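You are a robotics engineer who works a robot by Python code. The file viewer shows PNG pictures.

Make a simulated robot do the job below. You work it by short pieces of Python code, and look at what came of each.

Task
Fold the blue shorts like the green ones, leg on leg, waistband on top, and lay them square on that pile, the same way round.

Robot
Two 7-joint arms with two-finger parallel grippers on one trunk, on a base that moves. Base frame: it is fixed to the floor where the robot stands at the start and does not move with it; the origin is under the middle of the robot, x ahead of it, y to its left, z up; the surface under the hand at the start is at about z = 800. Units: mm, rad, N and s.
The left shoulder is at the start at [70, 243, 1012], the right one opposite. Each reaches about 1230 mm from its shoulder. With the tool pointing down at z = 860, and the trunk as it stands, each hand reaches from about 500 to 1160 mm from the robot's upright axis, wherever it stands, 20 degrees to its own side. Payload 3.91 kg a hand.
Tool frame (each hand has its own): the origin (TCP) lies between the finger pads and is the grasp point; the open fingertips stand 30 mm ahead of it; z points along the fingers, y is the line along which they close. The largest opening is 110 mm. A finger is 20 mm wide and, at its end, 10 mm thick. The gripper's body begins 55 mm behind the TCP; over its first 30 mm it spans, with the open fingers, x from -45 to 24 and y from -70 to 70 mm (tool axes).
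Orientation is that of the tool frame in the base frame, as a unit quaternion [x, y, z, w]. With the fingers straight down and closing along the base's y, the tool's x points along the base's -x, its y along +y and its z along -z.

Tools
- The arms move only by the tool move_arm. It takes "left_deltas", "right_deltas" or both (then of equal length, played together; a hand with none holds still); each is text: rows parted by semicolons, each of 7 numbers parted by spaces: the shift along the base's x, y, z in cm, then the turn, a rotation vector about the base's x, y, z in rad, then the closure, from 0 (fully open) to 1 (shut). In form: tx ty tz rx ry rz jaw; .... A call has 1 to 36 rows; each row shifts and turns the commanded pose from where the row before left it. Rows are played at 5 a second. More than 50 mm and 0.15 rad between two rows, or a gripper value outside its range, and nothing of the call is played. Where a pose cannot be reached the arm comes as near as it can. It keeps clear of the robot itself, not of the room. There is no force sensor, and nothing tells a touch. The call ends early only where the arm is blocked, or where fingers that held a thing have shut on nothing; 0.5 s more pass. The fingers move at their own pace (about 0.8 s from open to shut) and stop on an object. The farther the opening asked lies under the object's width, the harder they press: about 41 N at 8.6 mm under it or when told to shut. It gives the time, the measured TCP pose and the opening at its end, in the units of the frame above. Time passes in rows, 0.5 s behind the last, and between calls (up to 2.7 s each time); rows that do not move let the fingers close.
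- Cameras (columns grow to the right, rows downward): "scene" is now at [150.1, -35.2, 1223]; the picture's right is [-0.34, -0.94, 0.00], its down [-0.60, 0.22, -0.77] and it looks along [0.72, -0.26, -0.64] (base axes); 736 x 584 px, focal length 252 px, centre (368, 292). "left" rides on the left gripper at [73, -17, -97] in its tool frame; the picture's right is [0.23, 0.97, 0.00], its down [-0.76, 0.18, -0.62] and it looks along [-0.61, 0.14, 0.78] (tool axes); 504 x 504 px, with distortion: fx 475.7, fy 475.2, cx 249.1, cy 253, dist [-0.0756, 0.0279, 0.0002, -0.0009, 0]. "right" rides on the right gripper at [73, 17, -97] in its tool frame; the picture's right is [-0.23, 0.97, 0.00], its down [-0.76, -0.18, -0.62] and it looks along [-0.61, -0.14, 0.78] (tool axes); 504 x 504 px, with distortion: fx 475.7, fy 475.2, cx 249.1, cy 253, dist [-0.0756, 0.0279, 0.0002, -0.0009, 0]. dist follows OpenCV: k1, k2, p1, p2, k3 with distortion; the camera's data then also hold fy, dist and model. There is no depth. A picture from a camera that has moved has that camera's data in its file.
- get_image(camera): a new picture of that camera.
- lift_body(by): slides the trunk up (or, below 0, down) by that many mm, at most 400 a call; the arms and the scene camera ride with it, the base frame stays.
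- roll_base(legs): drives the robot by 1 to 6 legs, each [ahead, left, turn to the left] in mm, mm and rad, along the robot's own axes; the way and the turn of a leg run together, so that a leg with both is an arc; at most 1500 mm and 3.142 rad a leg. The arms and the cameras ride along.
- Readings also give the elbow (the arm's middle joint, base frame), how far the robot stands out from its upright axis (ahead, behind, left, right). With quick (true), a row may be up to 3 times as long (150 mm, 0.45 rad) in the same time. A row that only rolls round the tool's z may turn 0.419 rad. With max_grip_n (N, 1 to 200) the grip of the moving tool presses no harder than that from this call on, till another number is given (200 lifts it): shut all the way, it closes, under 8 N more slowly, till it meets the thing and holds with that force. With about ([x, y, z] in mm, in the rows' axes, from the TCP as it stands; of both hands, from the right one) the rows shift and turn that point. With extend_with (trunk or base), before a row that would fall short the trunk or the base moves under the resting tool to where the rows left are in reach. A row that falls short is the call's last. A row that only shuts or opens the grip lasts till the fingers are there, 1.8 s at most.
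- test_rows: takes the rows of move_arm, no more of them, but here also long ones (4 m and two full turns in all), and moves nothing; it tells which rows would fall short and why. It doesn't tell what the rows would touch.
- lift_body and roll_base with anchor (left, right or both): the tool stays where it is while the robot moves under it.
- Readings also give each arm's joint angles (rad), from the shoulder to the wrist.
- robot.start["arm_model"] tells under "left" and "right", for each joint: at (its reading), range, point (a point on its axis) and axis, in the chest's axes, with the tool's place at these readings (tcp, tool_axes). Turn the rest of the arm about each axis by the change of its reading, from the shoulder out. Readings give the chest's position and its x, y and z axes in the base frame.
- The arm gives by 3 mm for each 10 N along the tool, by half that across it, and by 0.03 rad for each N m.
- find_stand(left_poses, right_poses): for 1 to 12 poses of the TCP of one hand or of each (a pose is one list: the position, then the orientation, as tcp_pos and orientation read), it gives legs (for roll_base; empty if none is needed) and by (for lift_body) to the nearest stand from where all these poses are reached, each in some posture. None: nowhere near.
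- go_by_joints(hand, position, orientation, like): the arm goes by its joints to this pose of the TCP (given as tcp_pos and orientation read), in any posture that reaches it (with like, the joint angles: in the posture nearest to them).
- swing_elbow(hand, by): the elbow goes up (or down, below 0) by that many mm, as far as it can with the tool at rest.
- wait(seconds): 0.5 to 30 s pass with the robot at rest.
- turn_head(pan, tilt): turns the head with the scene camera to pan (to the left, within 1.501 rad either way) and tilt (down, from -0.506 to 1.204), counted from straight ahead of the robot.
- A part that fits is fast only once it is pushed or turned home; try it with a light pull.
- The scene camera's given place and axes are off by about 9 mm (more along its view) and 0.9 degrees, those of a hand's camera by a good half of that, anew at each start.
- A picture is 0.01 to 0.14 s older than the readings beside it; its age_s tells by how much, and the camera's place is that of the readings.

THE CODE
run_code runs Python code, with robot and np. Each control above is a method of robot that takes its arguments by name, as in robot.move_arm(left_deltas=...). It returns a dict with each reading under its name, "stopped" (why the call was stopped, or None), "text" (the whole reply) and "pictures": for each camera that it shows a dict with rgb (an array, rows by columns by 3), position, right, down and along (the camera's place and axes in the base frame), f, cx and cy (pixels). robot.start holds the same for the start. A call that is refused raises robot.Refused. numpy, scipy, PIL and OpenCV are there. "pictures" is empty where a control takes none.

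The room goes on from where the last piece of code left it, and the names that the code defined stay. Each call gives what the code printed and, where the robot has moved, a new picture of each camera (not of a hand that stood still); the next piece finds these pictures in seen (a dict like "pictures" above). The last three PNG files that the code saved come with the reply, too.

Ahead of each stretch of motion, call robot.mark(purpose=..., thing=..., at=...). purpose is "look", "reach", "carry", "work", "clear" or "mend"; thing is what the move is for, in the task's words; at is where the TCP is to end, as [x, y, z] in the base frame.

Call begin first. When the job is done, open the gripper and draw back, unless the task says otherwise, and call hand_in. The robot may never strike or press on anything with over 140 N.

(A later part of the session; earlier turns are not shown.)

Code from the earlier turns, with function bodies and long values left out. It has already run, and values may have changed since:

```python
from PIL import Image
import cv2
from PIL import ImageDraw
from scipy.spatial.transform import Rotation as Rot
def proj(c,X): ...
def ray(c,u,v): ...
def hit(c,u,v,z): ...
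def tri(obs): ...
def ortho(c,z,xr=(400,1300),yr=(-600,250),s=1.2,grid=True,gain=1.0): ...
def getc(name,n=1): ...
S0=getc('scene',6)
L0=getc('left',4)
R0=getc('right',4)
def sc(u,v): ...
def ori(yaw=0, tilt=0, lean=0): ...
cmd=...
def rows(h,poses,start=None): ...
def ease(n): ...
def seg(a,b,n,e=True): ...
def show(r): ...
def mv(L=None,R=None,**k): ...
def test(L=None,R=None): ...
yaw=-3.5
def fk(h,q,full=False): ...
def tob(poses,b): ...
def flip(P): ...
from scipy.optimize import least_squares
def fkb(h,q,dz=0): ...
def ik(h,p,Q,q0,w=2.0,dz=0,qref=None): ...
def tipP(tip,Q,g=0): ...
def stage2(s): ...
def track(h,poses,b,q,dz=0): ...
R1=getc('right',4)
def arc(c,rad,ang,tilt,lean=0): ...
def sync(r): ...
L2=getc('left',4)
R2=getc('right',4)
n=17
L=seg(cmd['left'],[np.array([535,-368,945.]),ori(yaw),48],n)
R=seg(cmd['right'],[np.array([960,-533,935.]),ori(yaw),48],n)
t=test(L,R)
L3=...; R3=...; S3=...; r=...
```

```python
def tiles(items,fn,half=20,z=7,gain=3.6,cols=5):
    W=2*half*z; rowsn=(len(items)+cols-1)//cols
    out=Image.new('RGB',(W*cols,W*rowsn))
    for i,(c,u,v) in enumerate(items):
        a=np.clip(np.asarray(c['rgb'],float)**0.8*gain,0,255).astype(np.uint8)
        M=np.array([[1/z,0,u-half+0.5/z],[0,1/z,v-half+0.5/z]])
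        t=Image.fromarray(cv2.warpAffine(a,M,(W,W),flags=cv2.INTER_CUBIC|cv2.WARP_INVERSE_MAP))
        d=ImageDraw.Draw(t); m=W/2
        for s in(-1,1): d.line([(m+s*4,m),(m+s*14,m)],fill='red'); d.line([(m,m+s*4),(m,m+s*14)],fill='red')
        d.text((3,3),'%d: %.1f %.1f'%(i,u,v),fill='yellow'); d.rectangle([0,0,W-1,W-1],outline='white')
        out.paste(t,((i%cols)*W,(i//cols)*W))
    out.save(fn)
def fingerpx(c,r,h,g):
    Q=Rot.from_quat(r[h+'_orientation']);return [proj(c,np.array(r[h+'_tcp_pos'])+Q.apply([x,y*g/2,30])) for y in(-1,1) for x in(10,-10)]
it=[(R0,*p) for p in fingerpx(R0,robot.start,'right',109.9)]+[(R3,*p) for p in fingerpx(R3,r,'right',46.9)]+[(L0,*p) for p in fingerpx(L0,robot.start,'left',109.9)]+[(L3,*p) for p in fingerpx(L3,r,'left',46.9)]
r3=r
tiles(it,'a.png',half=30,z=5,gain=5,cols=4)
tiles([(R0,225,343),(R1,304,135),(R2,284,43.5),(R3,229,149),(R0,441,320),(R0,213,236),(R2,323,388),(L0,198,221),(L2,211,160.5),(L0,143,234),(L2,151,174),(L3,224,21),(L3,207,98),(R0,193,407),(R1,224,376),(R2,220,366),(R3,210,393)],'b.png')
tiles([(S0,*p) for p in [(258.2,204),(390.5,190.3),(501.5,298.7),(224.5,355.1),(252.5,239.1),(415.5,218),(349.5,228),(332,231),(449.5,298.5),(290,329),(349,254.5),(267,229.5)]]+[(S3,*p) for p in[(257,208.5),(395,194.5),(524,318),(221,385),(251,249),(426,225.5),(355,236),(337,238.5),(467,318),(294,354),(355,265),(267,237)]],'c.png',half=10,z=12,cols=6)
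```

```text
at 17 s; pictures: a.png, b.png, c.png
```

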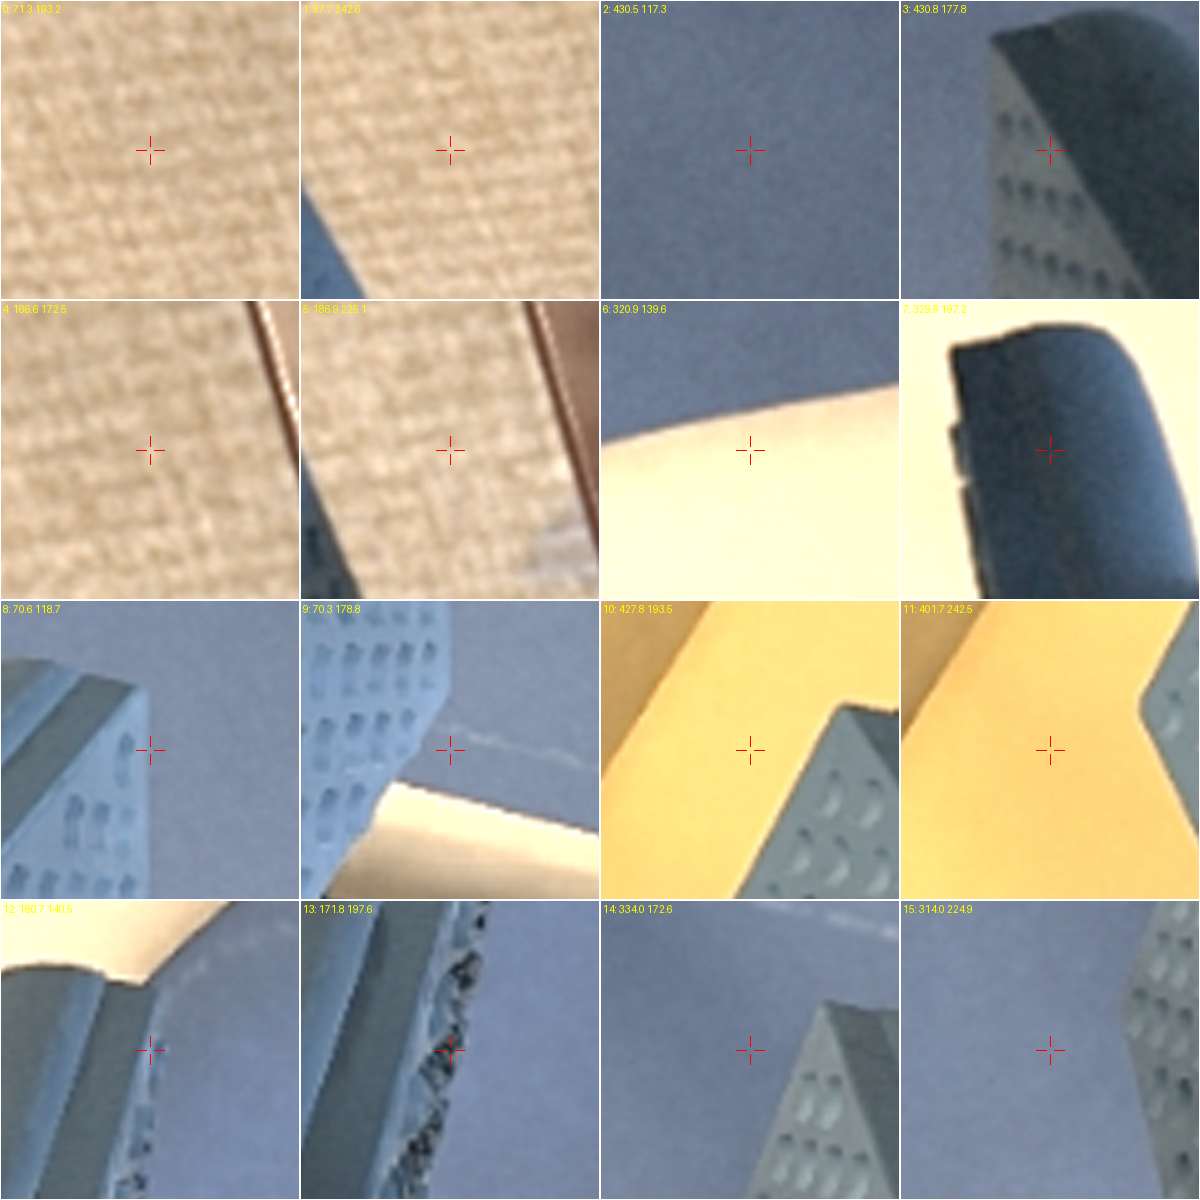

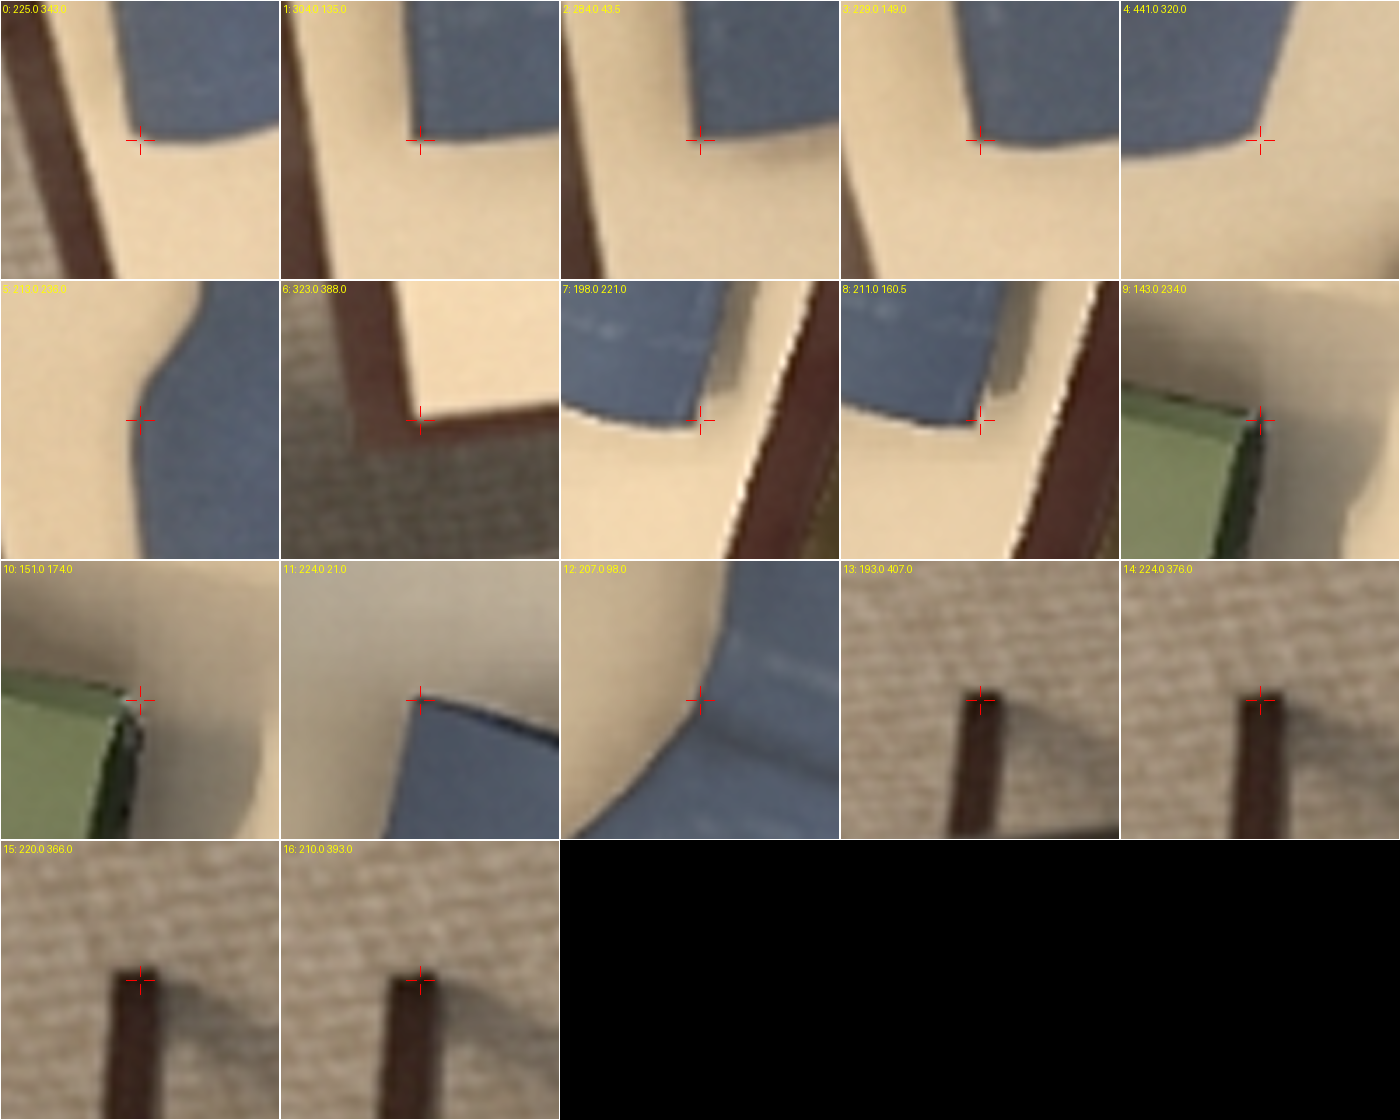

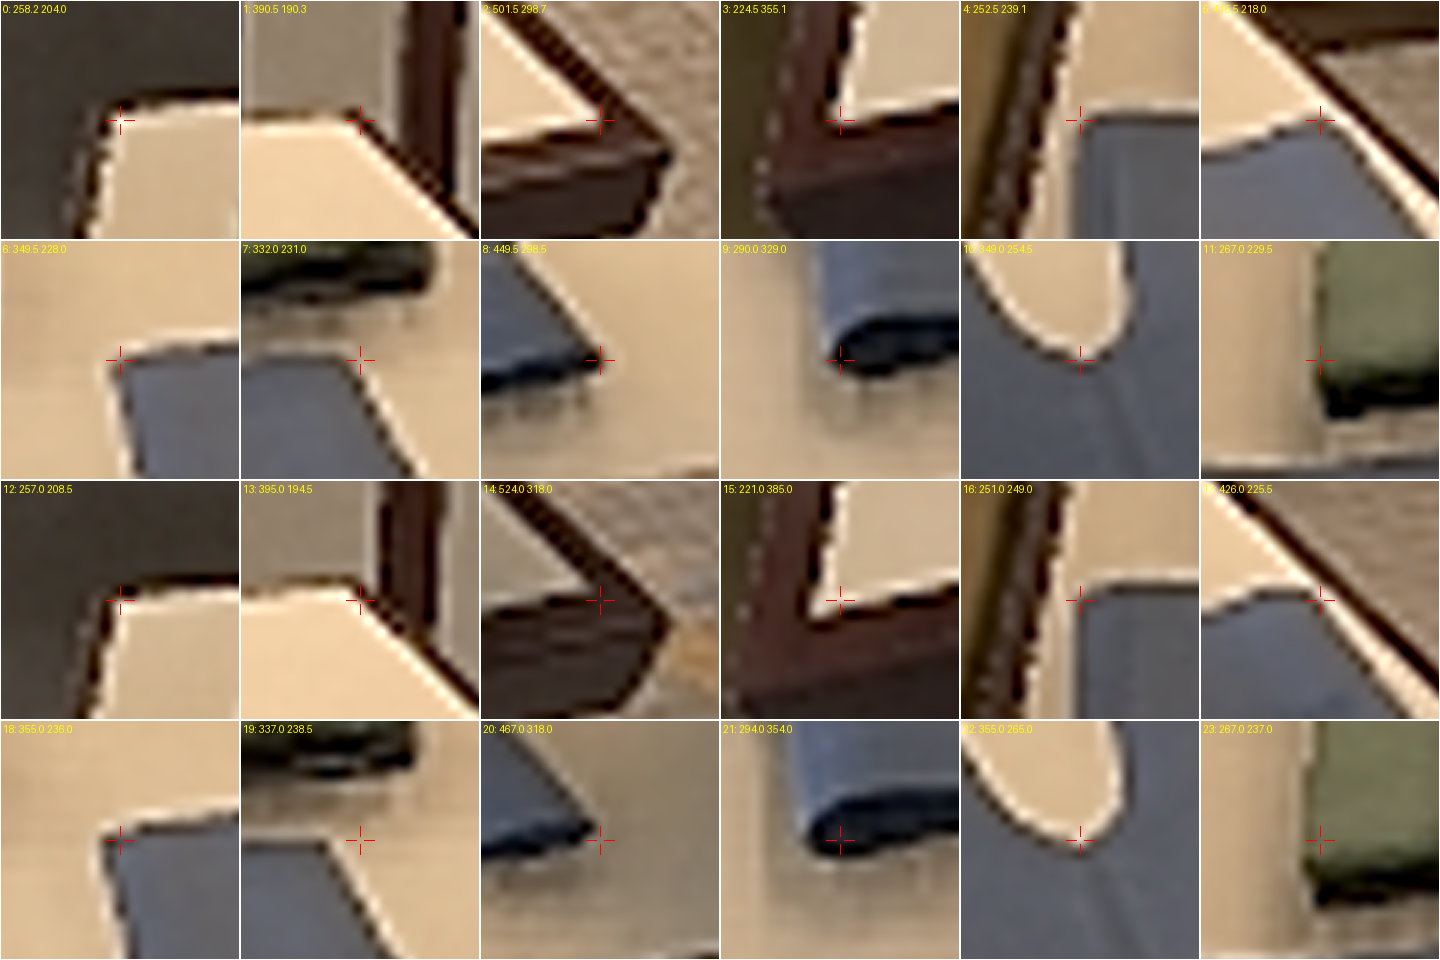

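```python
def camR(c): return np.stack([c['right'],c['down'],c['along']],1)
def corr(c,p):
    Rm=camR(c); U,_,V=np.linalg.svd(Rm); Rm=U@V
    d=dict(c); d['position']=c['position']+Rm@p[:3]; Rn=Rm@Rot.from_rotvec(p[3:6]).as_matrix()
    d['right'],d['down'],d['along']=Rn.T; return d
IM={'S0':(S0,0),'S3':(S3,0),'L0':(L0,1),'L2':(L2,1),'L3':(L3,1),'R0':(R0,2),'R1':(R1,2),'R2':(R2,2),'R3':(R3,2)}
PT={'hemR':{'R0':(224,342.5),'R1':(303,135.5),'R2':(283,43.8),'R3':(228.7,149.3),'S0':(416.3,218),'S3':(425.5,225.3)},
'inR':{'R0':(440,319.5),'S0':(349,228.2),'S3':(353.4,235.7)},
'hemL':{'L0':(196.7,222),'L2':(210,161.5),'S0':(252.6,239.1),'S3':(250.8,248)},
'waistR':{'L3':(223.3,20.5),'S0':(449.8,298.6),'S3':(466.7,317)},
'waistL':{'S0':(289.3,328.8),'S3':(291.4,353.5)},
'foot':{'R0':(193.3,406),'R1':(224.3,375),'R2':(219.3,364.8),'R3':(209.5,392)},
'green':{'L0':(141,234.5),'L2':(149,175),'S0':(267,230.5),'S3':(266,238.5)}}
TC={0:{'S0':(257.5,203.8),'S3':(256.8,208)},1:{'S0':(390.3,190.4),'S3':(394.8,194.1),'R2':(322.3,388)},2:{'S0':(502.2,298.9),'S3':(523.6,316.9)},3:{'S0':(224.3,355.3),'S3':(218.6,386.6)}}
def edgepts(c,a,b,n=6,w=7):
    # cream (to the left of a->b in the picture or right, found by sign) against the dark rim
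    g=cv2.GaussianBlur(np.asarray(c['rgb'],np.float32)[...,1],(0,0),0.8); a=np.array(a,float);b=np.array(b,float);t=(b-a)/np.linalg.norm(b-a);nn=np.array([-t[1],t[0]]);o=[]
    for s in np.linspace(0,1,n):
        ss=np.arange(-w,w,0.1);p=a+(b-a)*s+ss[:,None]*nn
        v=sum(cv2.remap(g,(p[:,0:1]+k*t[0]).astype(np.float32),(p[:,1:2]+k*t[1]).astype(np.float32),cv2.INTER_CUBIC)[:,0] for k in range(-2,3))
        dv=np.abs(v[10:]-v[:-10]); o.append(p[np.argmax(dv)+5])
    return np.array(o)
ED=[('R0',1,edgepts(R0,(129,8),(236,415))),('R1',1,edgepts(R1,(269,8),(328,403))),('R2',1,edgepts(R2,(261,8),(321,380))),('R3',1,edgepts(R3,(171,8),(280,408))),('R2',0,edgepts(R2,(330,387),(485,368))),('L0',3,edgepts(L0,(279,8),(179,316))),('L2',3,edgepts(L2,(271,8),(174,316))),('L3',2,edgepts(L3,(415,5),(497,31),n=3))]
FT=[('R0',robot.start,'right',109.9,{(1,-1):(56.5,230),(-1,-1):(82,272),(1,1):(419,155.5),(-1,1):(420,211)}),('R3',r3,'right',46.9,{(1,-1):(151,209),(-1,-1):(170,257),(1,1):(309.8,177)}),
('L0',robot.start,'left',109.9,{(1,-1):(70,106.5),(-1,-1):(70,167),(1,1):(446,184.5),(-1,1):(420,234.5)}),('L3',r3,'left',46.9,{(1,-1):(182,127.5),(1,1):(349,162.7),(-1,1):(329,214)})]
def corners(t):
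    u=np.array([np.cos(t[2]),np.sin(t[2]),0]);v=np.array([-u[1],u[0],0]);c=np.array([t[0],t[1],t[5]])
    return [c+u*t[3]/2*a+v*t[4]/2*b for a,b in[(1,1),(1,-1),(-1,-1),(-1,1)]]
def BA():
    names=list(IM);pn=list(PT)
    x0=np.r_[np.zeros(18),[940,-235,-0.07,850,650,810],np.zeros(3),np.zeros(6*len(names)),np.concatenate([tri([(IM[k][0],*uv) for k,uv in PT[p].items()])[0] for p in pn])]
    def un(x):
        C=x[:18].reshape(3,6);t=x[18:24];ft=x[24:27];N=x[27:27+6*len(names)].reshape(-1,6);X=x[27+6*len(names):].reshape(-1,3)
        return C,t,ft,N,X
    def f(x):
        C,t,ft,N,X=un(x);cam={k:corr(IM[k][0],C[IM[k][1]]+N[i]) for i,k in enumerate(names)};o=[]
        o+=[C[0,:3]/7,C[0,3:]/0.012,C[1:,:3].ravel()/5,C[1:,3:].ravel()/0.008,ft/0.7,N[:,:3].ravel()/0.8,N[:,3:].ravel()/0.002]
        for i,p in enumerate(pn):
            for k,uv in PT[p].items(): o.append((proj(cam[k],X[i])-uv)/(0.6 if k[0]=='S' else 0.8))
            if p=='foot': o.append([X[i,2]/5])
        cs=corners(t)
        for i in TC:
            for k,uv in TC[i].items(): o.append((proj(cam[k],cs[i])-uv)/0.5)
        for k,e,ps in ED:
            a,b=cs[e],cs[(e+1)%4];n=np.cross(a-cam[k]['position'],b-cam[k]['position']);n/=np.linalg.norm(n)
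            o.append([ray(cam[k],*p)@n*475/0.8 for p in ps])
        for k,rr,h,g,d in FT:
            c=corr(IM[k][0],C[IM[k][1]]);Q=Rot.from_quat(rr[h+'_orientation'])
            for (a,b),uv in d.items(): o.append((proj(c,np.array(rr[h+'_tcp_pos'])+Q.apply([a*(10+ft[0]),b*(g/2+ft[1]),30+ft[2]]))-uv)/1.5)
        return np.concatenate(o)
    s=least_squares(f,x0,loss='soft_l1',x_scale='jac');C,t,ft,N,X=un(s.x)
    sd=np.sqrt(np.diag(np.linalg.inv(s.jac.T@s.jac)))
    print('rms',np.sqrt(np.mean(s.fun**2)),'max',np.abs(s.fun).max());print(C.round(4));print('table',t.round(3),'sd z',sd[23]);print('ft',ft);print(np.round(corners(t)))
    for p,x in zip(pn,X):print(p,x.round(1))
    return C,t,dict(zip(pn,X))
CAL,TAB,XP=BA()
```

```text
rms 0.5032635645165542 max 2.808678430797329
[[ 4.78110e+00  1.02875e+01 -1.00382e+01  6.60000e-03 -1.21000e-02
   1.12000e-02]
 [-1.40050e+00  2.31270e+00  5.41070e+00 -1.50000e-03 -9.70000e-03
   2.40000e-03]
 [ 3.56620e+00 -8.53780e+00 -4.18300e-01  1.35000e-02  4.80000e-03
  -6.50000e-03]]
table [ 9.54968e+02 -2.25736e+02 -9.00000e-02  9.02543e+02  6.55241e+02
  7.99741e+02] sd z 3.1569354778802667
ft [-0.50512754  0.94744864 -0.08990739]
[[1434.   60.  800.]
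 [1375. -593.  800.]
 [ 476. -511.  800.]
 [ 535.  141.  800.]]
hemR [ 980.5 -546.   806.1]
inR [1007.  -265.2  802.8]
hemL [1044.8   83.7  806. ]
waistR [ 516.3 -384.6  806.3]
waistL [559.7   7.  802.5]
foot [ 2.2206e+03 -1.0459e+03 -2.0000e-01]
green [1062.2   30.   821.5]
at 17 s; pictures: none, as the robot has not moved
```

```python
def cal(c,name): return corr(c,CAL[{'scene':0,'left':1,'right':2}[name]])
def gc(name,n=3): return cal(getc(name,n),name)
ortho(cal(S3,'scene'),806,xr=(450,1450),yr=(-620,180),s=1.2,gain=1.4).save('a.png')
a=ortho(cal(R3,'right'),806,xr=(900,1060),yr=(-600,-440),s=4,gain=1.7);b=ortho(cal(L3,'left'),806,xr=(480,640),yr=(-450,-290),s=4,gain=1.4)
o=Image.new('RGB',(1290,640));o.paste(b,(0,0));o.paste(a,(650,0));o.save('b.png')
ortho(cal(L2,'left'),820,xr=(880,1300),yr=(-150,350),s=2,gain=1.4).save('c.png')
# sofa: a seam end seen in both left pictures, and seam line against the scene camera
print(tri([(cal(L0,'left'),227,329),(cal(L2,'left'),224,329)]))
for z in(760,800,840):
    print(z,'L',hit(cal(L0,'left'),364,0,z).round(),hit(cal(L0,'left'),227,329,z).round(),'S',hit(cal(S0,'scene'),210,246,z).round(),hit(cal(S0,'scene'),239.5,205.5,z).round())
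```

```text
(array([ 827.71498795,   81.09108691, 1180.50123961]), [array([-52.2, 160.4]), array([ 147.8, -458.7])])
760 L [813. 190. 760.] [1249.  153.  760.] S [1143.  249.  760.] [1560.  158.  760.]
800 L [808. 180. 800.] [1205.  147.  800.] S [1056.  224.  800.] [1436.  141.  800.]
840 L [803. 170. 840.] [1162.  140.  840.] S [969. 200. 840.] [1313.  124.  840.]
at 17 s; pictures: a.png, b.png, c.png
```

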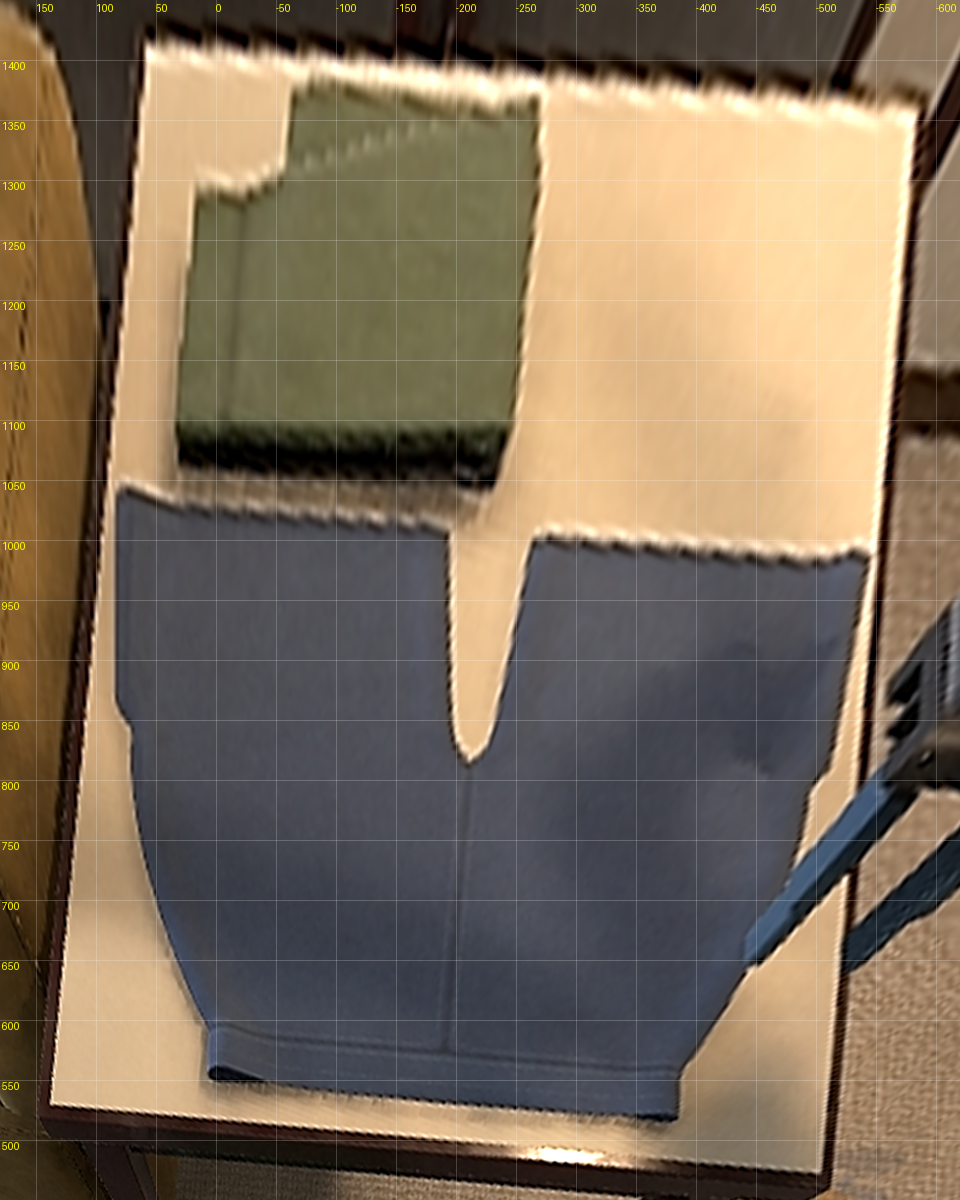

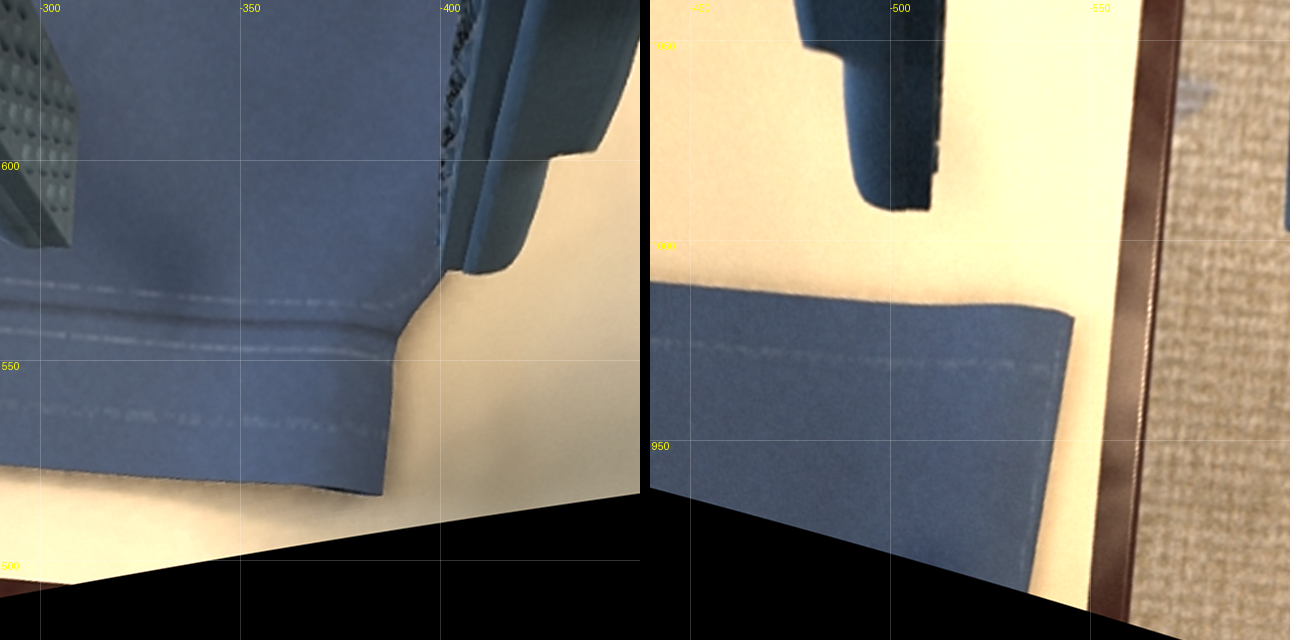

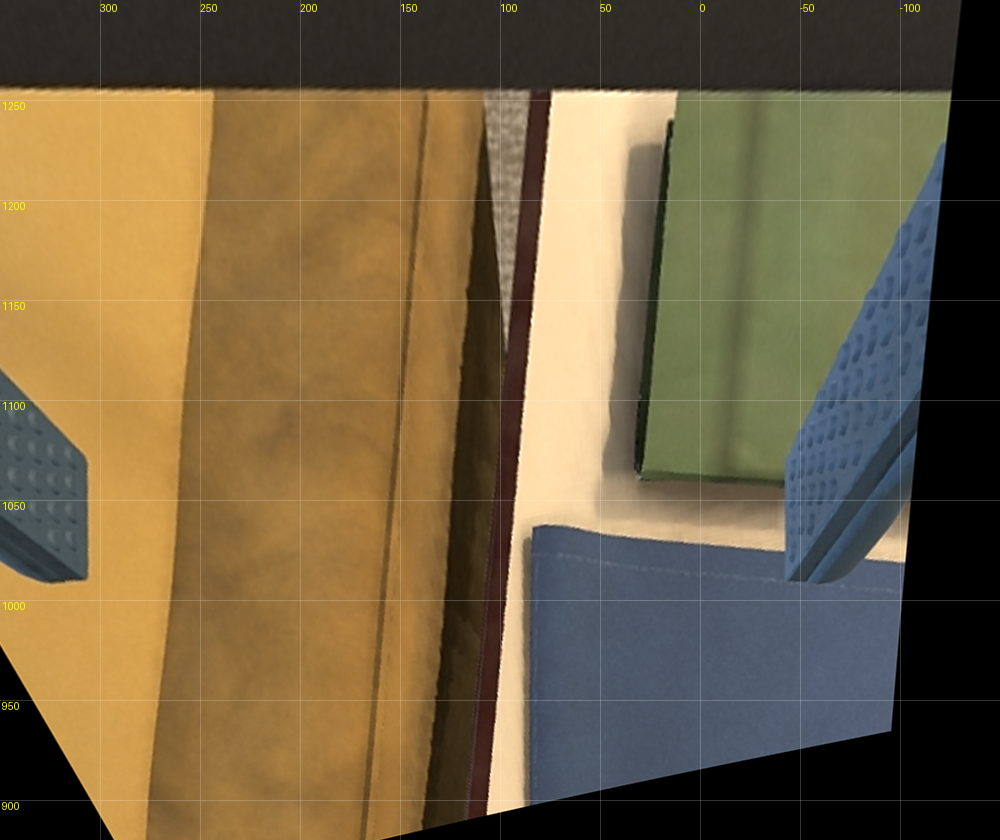

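```python
for z in(760,780,800,820,840):
    a,b=hit(cal(L0,'left'),364,0,z),hit(cal(L0,'left'),227,329,z); s=hit(cal(S0,'scene'),209.5,281.5,z); s2=hit(cal(S0,'scene'),229.5,223,z)
    print(z,[round(float(p[1]-(a[1]+(b[1]-a[1])*(p[0]-a[0])/(b[0]-a[0]))),1) for p in (s,s2)])
sync(r3); yaw=-6
robot.mark(purpose="reach",thing="right side seam of the blue shorts, at waistband and hem",at=[540,-367.5,830])
gL=np.array([540,-367.5,830.5]);gR=np.array([957,-521.5,830.5])
def down(h,g,Q,gap,n=4):
    return seg(cmd[h],[g+[0,0,22],Q,gap],n)+[[g+[0,0,dz],Q,gap] for dz in(10,3,0)]
r=mv(down('left',gL,ori(yaw),48),down('right',gR,ori(yaw),48))
```

```text
760 [39.6, 47.0]
780 [30.9, 37.9]
800 [22.2, 28.9]
820 [13.4, 19.9]
840 [4.7, 10.8]
stopped None
left [539.8, -367.1, 832.5] cmd [ 540.  -367.5  830.5] gap 47.2 rot err [-0.    -0.008  0.001] elbow [637.0, 103.0, 1181.0] [1.916, -0.19, -1.787, 1.766, 1.847, -1.239, 1.775]
right [956.5, -521.5, 831.8] cmd [ 957.  -521.5  830.5] gap 46.9 rot err [0.004 0.006 0.001] elbow [473.0, -664.0, 1087.0] [1.834, 0.953, -1.944, 1.368, 1.749, -1.445, 0.478]
at 18 s; pictures: scene, right, left
```

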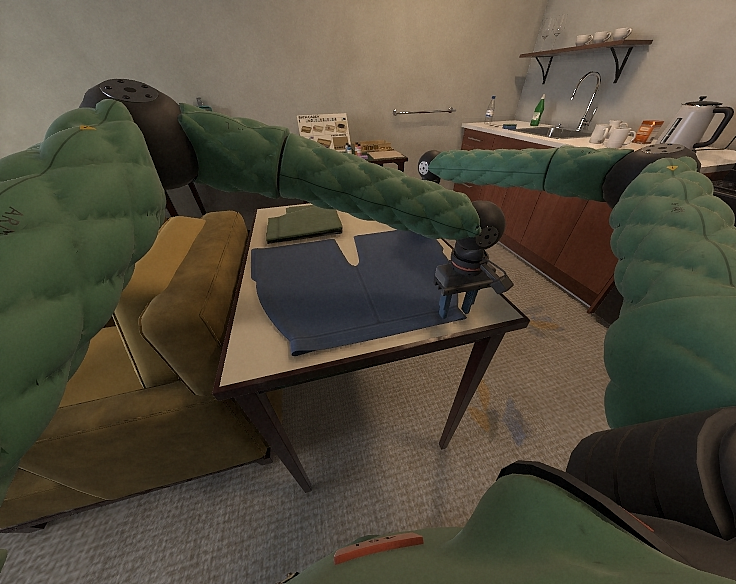

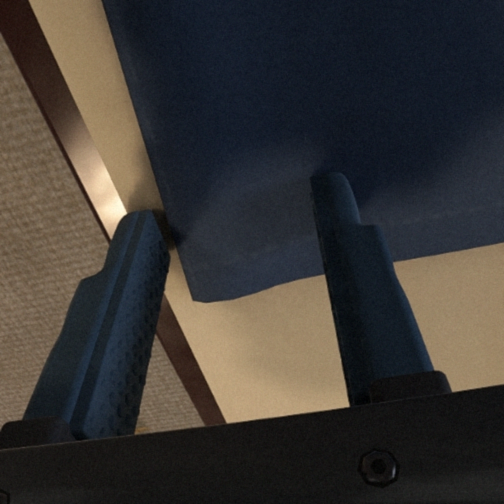

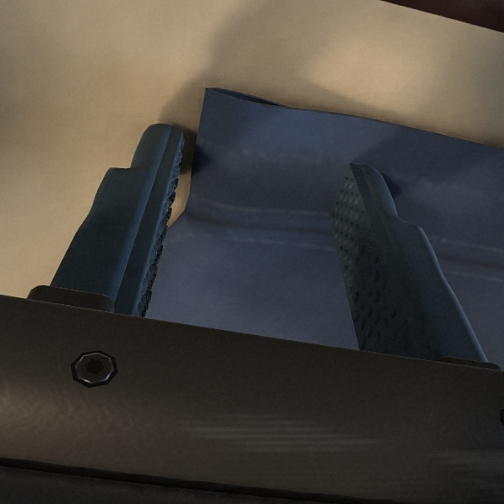

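```python
r4=r;R4=getc('right',4);L4=getc('left',4)
IM['R4']=(R4,2);IM['L4']=(L4,1)
ED+=[('R4',1,edgepts(R4,(29,8),(118,190),n=4,w=9)),('R4',1,edgepts(R4,(172,305),(224,418),n=3,w=9)),('L4',2,edgepts(L4,(402,6),(497,30),n=3))]
CAL,TAB,XP=BA()
def bright(c,g=4): return Image.fromarray(np.clip(np.asarray(c['rgb'],float)**0.75*g,0,255).astype(np.uint8))
def pair(fn='a.png',g=5):
    o=Image.new('RGB',(1512,756));o.paste(bright(getc('left',4),g).resize((756,756),Image.BICUBIC),(0,0));o.paste(bright(getc('right',4),g).resize((756,756),Image.BICUBIC),(756,0));o.save(fn)
pair()
show(robot.get_image(camera='left')) if 'left_tcp_pos' in robot.get_image(camera='left') else None
```

```text
rms 0.48586431770829835 max 2.705763122948592
[[ 4.81210e+00  1.15220e+01 -1.08268e+01  7.00000e-03 -1.22000e-02
   1.09000e-02]
 [-1.75650e+00  2.75130e+00  5.53230e+00  1.80000e-03 -7.40000e-03
   3.20000e-03]
 [ 3.54560e+00 -8.46810e+00 -3.76900e-01  1.40000e-02  4.90000e-03
  -6.50000e-03]]
table [ 9.54604e+02 -2.25467e+02 -9.00000e-02  9.03856e+02  6.55656e+02
  7.99198e+02] sd z 2.6254683304245563
ft [-0.51605518  0.93794379 -0.08735742]
[[1434.   60.  799.]
 [1375. -593.  799.]
 [ 475. -511.  799.]
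 [ 534.  142.  799.]]
hemR [ 980.6 -545.9  805.7]
inR [1007.2 -264.9  802.1]
hemL [1043.5   84.2  805.7]
waistR [ 515.4 -384.3  805.9]
waistL [558.7   7.4 802. ]
foot [ 2.2192e+03 -1.0450e+03 -3.0000e-01]
green [1060.9   30.6  821.2]
at 18 s; pictures: a.png
```

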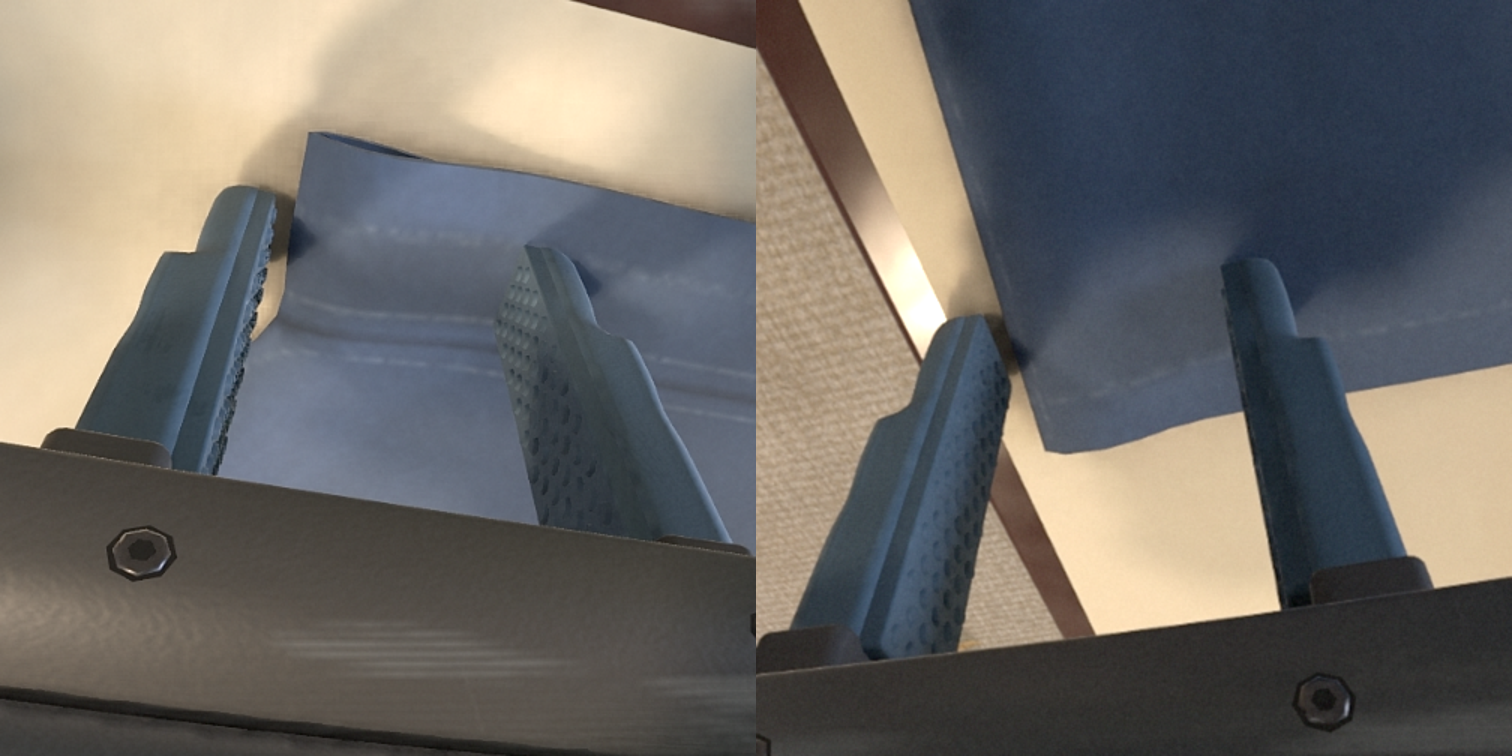

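```python
U=np.array([-np.sin(np.radians(yaw)),np.cos(np.radians(yaw)),0]);V=np.array([U[1],-U[0],0])
def closing(h,shift,n=8,dz=-1):
    p,Q,g=cmd[h]; o=[[p+shift*(i/n)+[0,0,dz],Q,g*(1-i/n)] for i in range(1,n+1)]; return o+[o[-1]]*2
r=mv(closing('left',U*18),closing('right',U*18)); pair()
```

```text
stopped None
left [541.7, -350.6, 832.5] cmd [ 541.9 -349.6  829.5] gap 9.2 rot err [-0.004 -0.006 -0.001] elbow [641.0, 119.0, 1182.0] [1.915, -0.161, -1.789, 1.801, 1.838, -1.234, 1.777]
right [957.7, -505.0, 832.3] cmd [ 958.9 -503.6  829.5] gap 3.6 rot err [0.006 0.006 0.003] elbow [478.0, -660.0, 1087.0] [1.829, 0.941, -1.936, 1.379, 1.749, -1.449, 0.501]
at 21 s; pictures: scene, right, left, a.png
```

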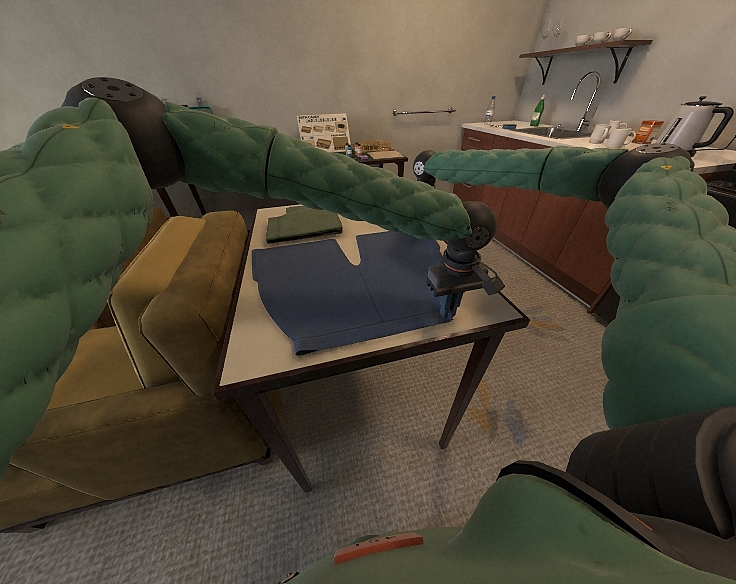

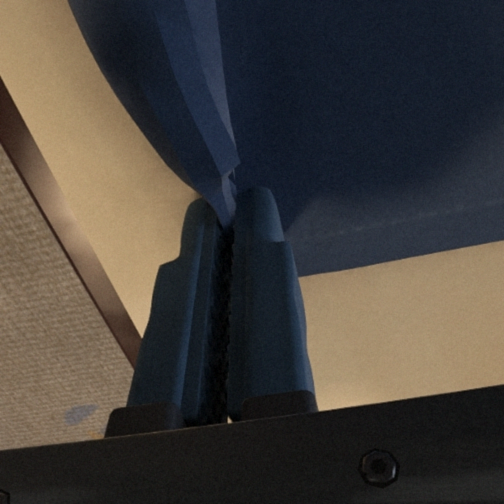

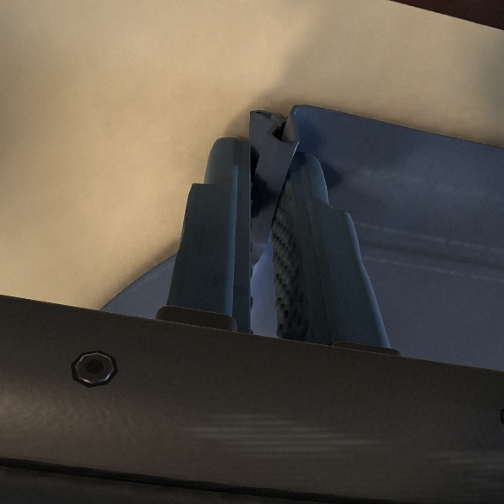

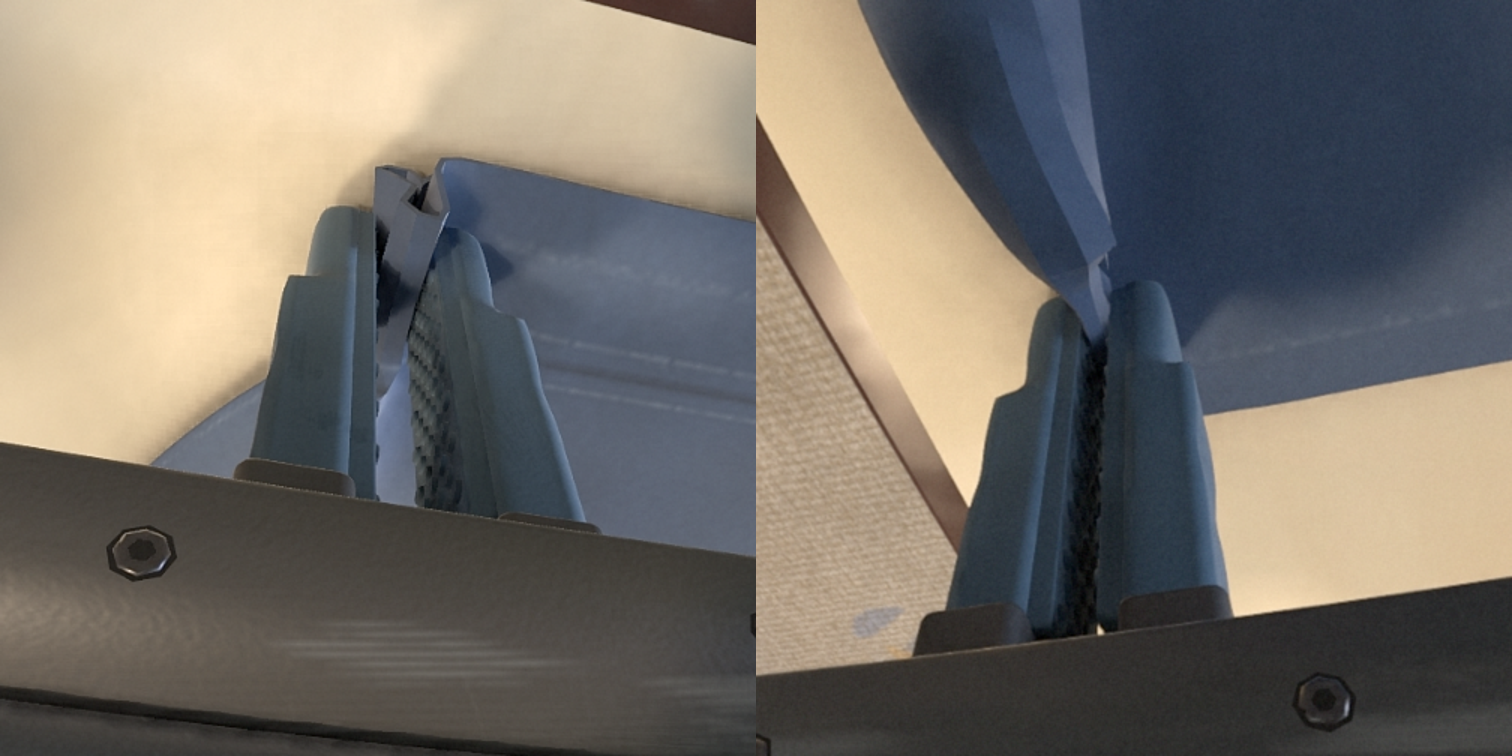

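```python
def samp(c,X):
    uv=proj(c,X).astype(np.float32); return cv2.remap(np.asarray(c['rgb'],np.float32).mean(2),uv[...,0],uv[...,1],cv2.INTER_LINEAR)
def height(c1,c2,xr,yr,zs):
    X,Y=np.meshgrid(np.arange(*xr,1.),np.arange(*yr,1.));o=[]
    for z in zs:
        Pn=np.stack([X,Y-(X-1000)*0.09,np.full_like(X,z)],-1);a,b=[samp(c,Pn) for c in(c1,c2)]
        a,b=[cv2.GaussianBlur(t,(0,0),1.2)-cv2.GaussianBlur(t,(0,0),8) for t in(a,b)];a-=a.mean(1,keepdims=True);b-=b.mean(1,keepdims=True)
        o.append((a*b).sum()/np.sqrt((a*a).sum()*(b*b).sum()))
    i=np.argmax(o);return zs[i],round(float(o[i]),2)
for yr in[(130,150),(160,190),(190,220),(220,245)]:
    print(yr,[height(cal(L0,'left'),cal(L2,'left'),xr,yr,np.arange(780,930,3)) for xr in[(900,1000),(1000,1100)]])
S5=gc('scene',4);ortho(S5,804,xr=(480,1150),yr=(-450,180),s=1.6,gain=1.5).save('a.png')
```

```text
(130, 150) [(np.int64(858), 0.69), (np.int64(810), 0.81)]
(160, 190) [(np.int64(855), 0.92), (np.int64(855), 0.89)]
(190, 220) [(np.int64(855), 0.95), (np.int64(858), 0.96)]
(220, 245) [(np.int64(864), 0.93), (np.int64(864), 0.93)]
at 21 s; pictures: a.png
```

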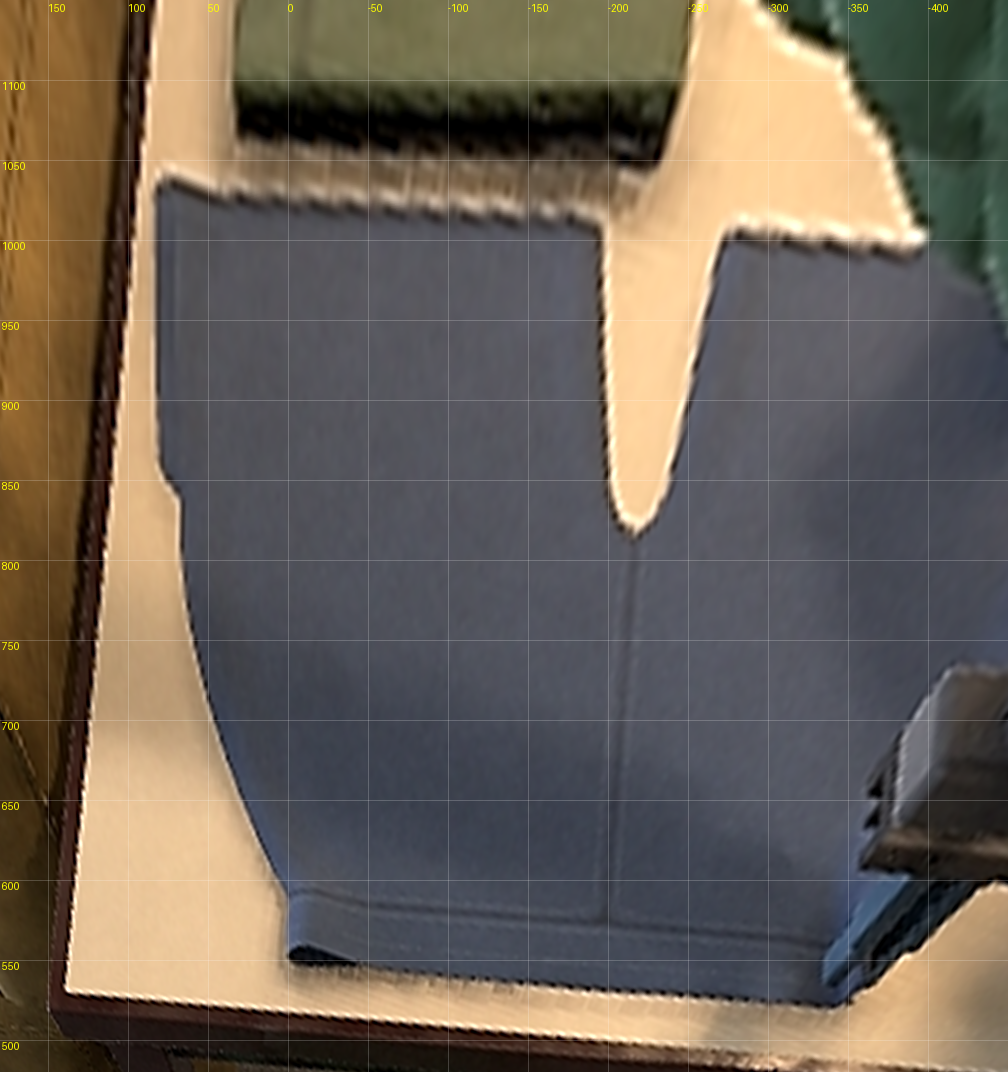

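```python
sL=np.array([541.9,-349.6,802.]);sR=np.array([958.9,-503.6,802.]);eL=np.array([573,-44,824.]);eR=np.array([1013,40,826.])
def foldpath(s,e,H,th,p=1.45):
    c=np.cos(th);f=(1-np.sign(c)*np.abs(c)**(2/p))/2
    return s+(e-s)*f[:,None]+np.outer((H-(e[2]-s[2])/2)*np.abs(np.sin(th))**(2/p),[0,0,1]),f
th=np.linspace(0,np.pi,2001);PR,f=foldpath(sR,eR,260,th);PL,_=foldpath(sL,eL,146,th)
sl=np.r_[0,np.cumsum(np.linalg.norm(np.diff(PR,axis=0),axis=1))];print(sl[-1])
idx=np.searchsorted(sl,ease(27)*(sl[-1]-50))
def tl(f): t=np.clip((f-0.25)/0.7,0,1); return t*t*(3-2*t)
L=[tipP(PL[i],ori(yaw,-40*tl(f[i]))) for i in idx];R=[tipP(PR[i],ori(yaw,-22*tl(f[i]))) for i in idx]
print(np.round([l[0] for l in R][::3]),PR[idx[-1]],PL[idx[-1]])
t=test(L+[tipP(eL,ori(yaw,-40))],R+[tipP(eR,ori(yaw,-22))])
if 'every row' in t['text']:
    robot.mark(purpose="work",thing="fold the blue shorts leg on leg",at=tipP(eR,ori(yaw,-22))[0].round().tolist())
    r=mv(L,R); S6=gc('scene',4);ortho(S6,808,xr=(480,1150),yr=(-450,180),s=1.6,gain=1.5).save('a.png')
```

```text
769.8611249113699
[[ 959. -501.  847.]
 [ 962. -475.  901.]
 [ 967. -427.  963.]
 [ 973. -360. 1025.]
 [ 982. -276. 1077.]
 [ 991. -178. 1079.]
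 [1000.  -92. 1033.]
 [1006.  -26.  979.]
 [1011.   17.  928.]] [1011.29615419   22.87965647  872.37650687] [572.02052486 -53.62468172 848.96385842]
every row is in reach
stopped None
left [574.2, -33.9, 870.8] cmd [574.  -34.4 871.9] gap 7.6 rot err [-0.001 -0.002  0.005] elbow [559.0, 585.0, 1052.0] [1.676, 0.754, -1.655, 2.37, 1.653, -0.813, 1.492]
right [1012.9, 34.0, 900.3] cmd [1012.5   34.1  900.2] gap 3.6 rot err [ 0.001 -0.001 -0.003] elbow [664.0, -255.0, 1151.0] [1.857, 0.086, -1.962, 1.049, 1.787, -1.723, 0.981]
at 27 s; pictures: scene, right, left, a.png
```

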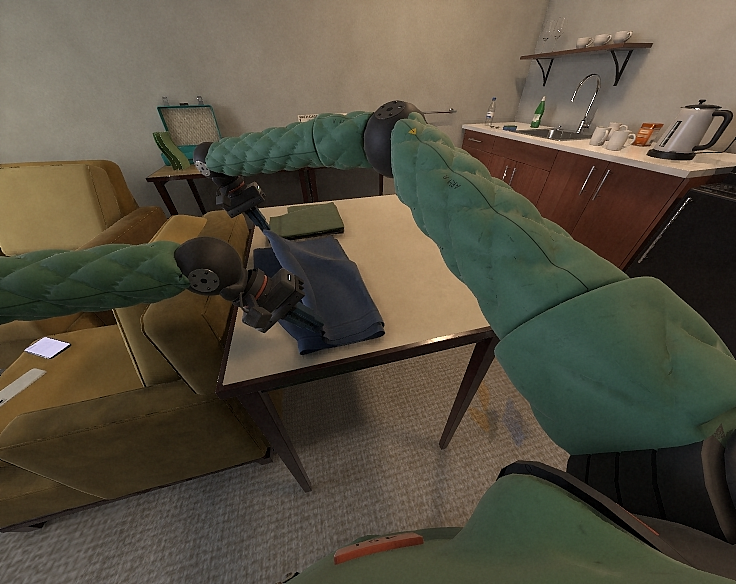

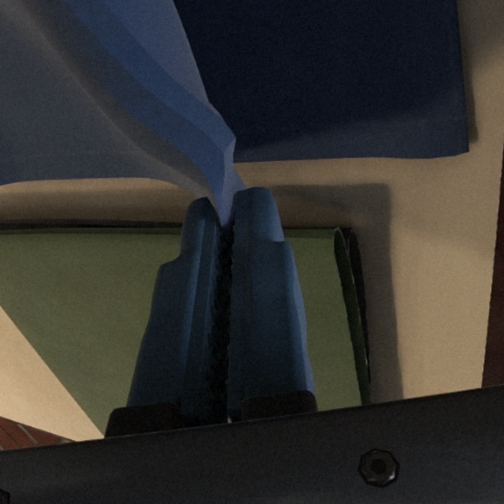

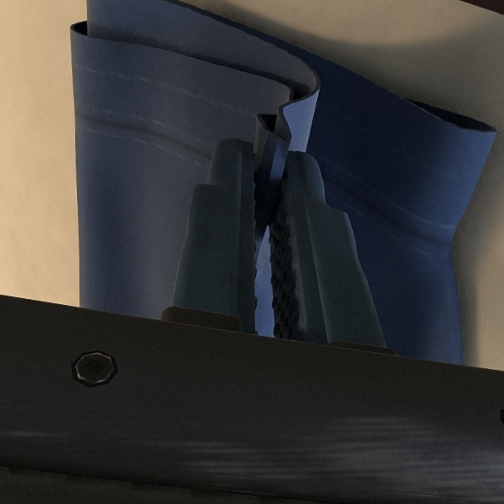

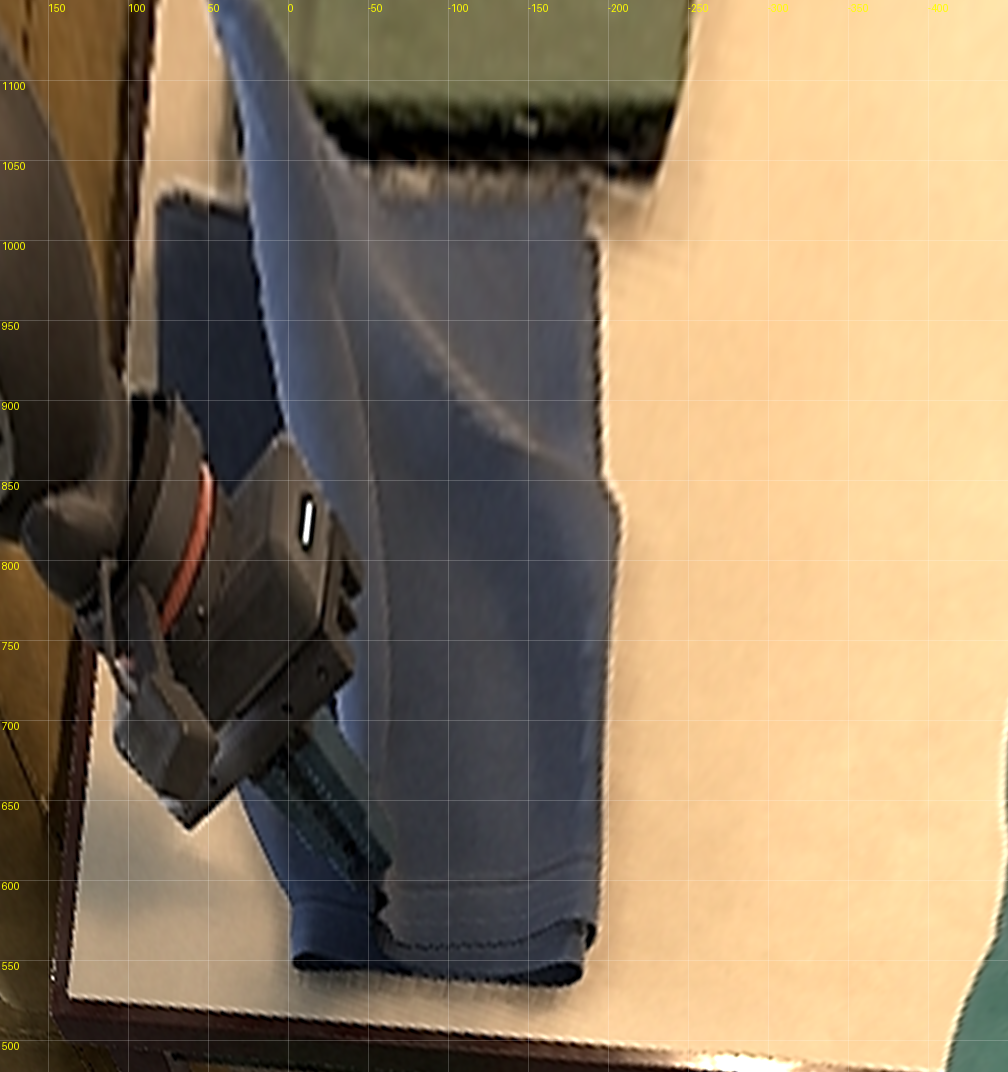

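```python
r6=r;L6=gc('left',4);R6=gc('right',4)
print('hemL',hit(R6,468,152,806).round(1),'edge',hit(R6,456,5,806).round(1),'hem',hit(R6,300,158.5,803).round(1))
print('waistL',hit(L6,494,128,806).round(1),hit(L6,455,240,806).round(1),'top edge',hit(L6,340,68,804).round(1))
for z in(815,820,825):print('green',z,hit(R6,335,231,z).round(1),hit(R6,5,234,z).round(1),hit(R6,5,310,z).round(1),hit(R6,107,435,z).round(1))
pair('a.png',5)
Image.fromarray(np.clip(S6['rgb']**0.8*3.8,0,255).astype(np.uint8)).crop((210,170,420,380)).resize((1260,1260),Image.BICUBIC).save('b.png')
```

```text
hemL [1032.4   85.3  806. ] edge [980.3  85.5 806. ] hem [1028.7   17.9  803. ]
waistL [547.8  -4.5 806. ] [585.2  -1.7 806. ] top edge [545.9 -58.5 804. ]
green 815 [1059.6   29.6  815. ] [1050.5 -196.6  815. ] [1126.7 -270.4  815. ] [1314.2 -277.2  815. ]
green 820 [1056.    31.6  820. ] [1047.1 -187.6  820. ] [1121.  -259.1  820. ] [1302.7 -265.7  820. ]
green 825 [1052.4   33.7  825. ] [1043.8 -178.6  825. ] [1115.3 -247.8  825. ] [1291.2 -254.3  825. ]
at 27 s; pictures: a.png, b.png
```

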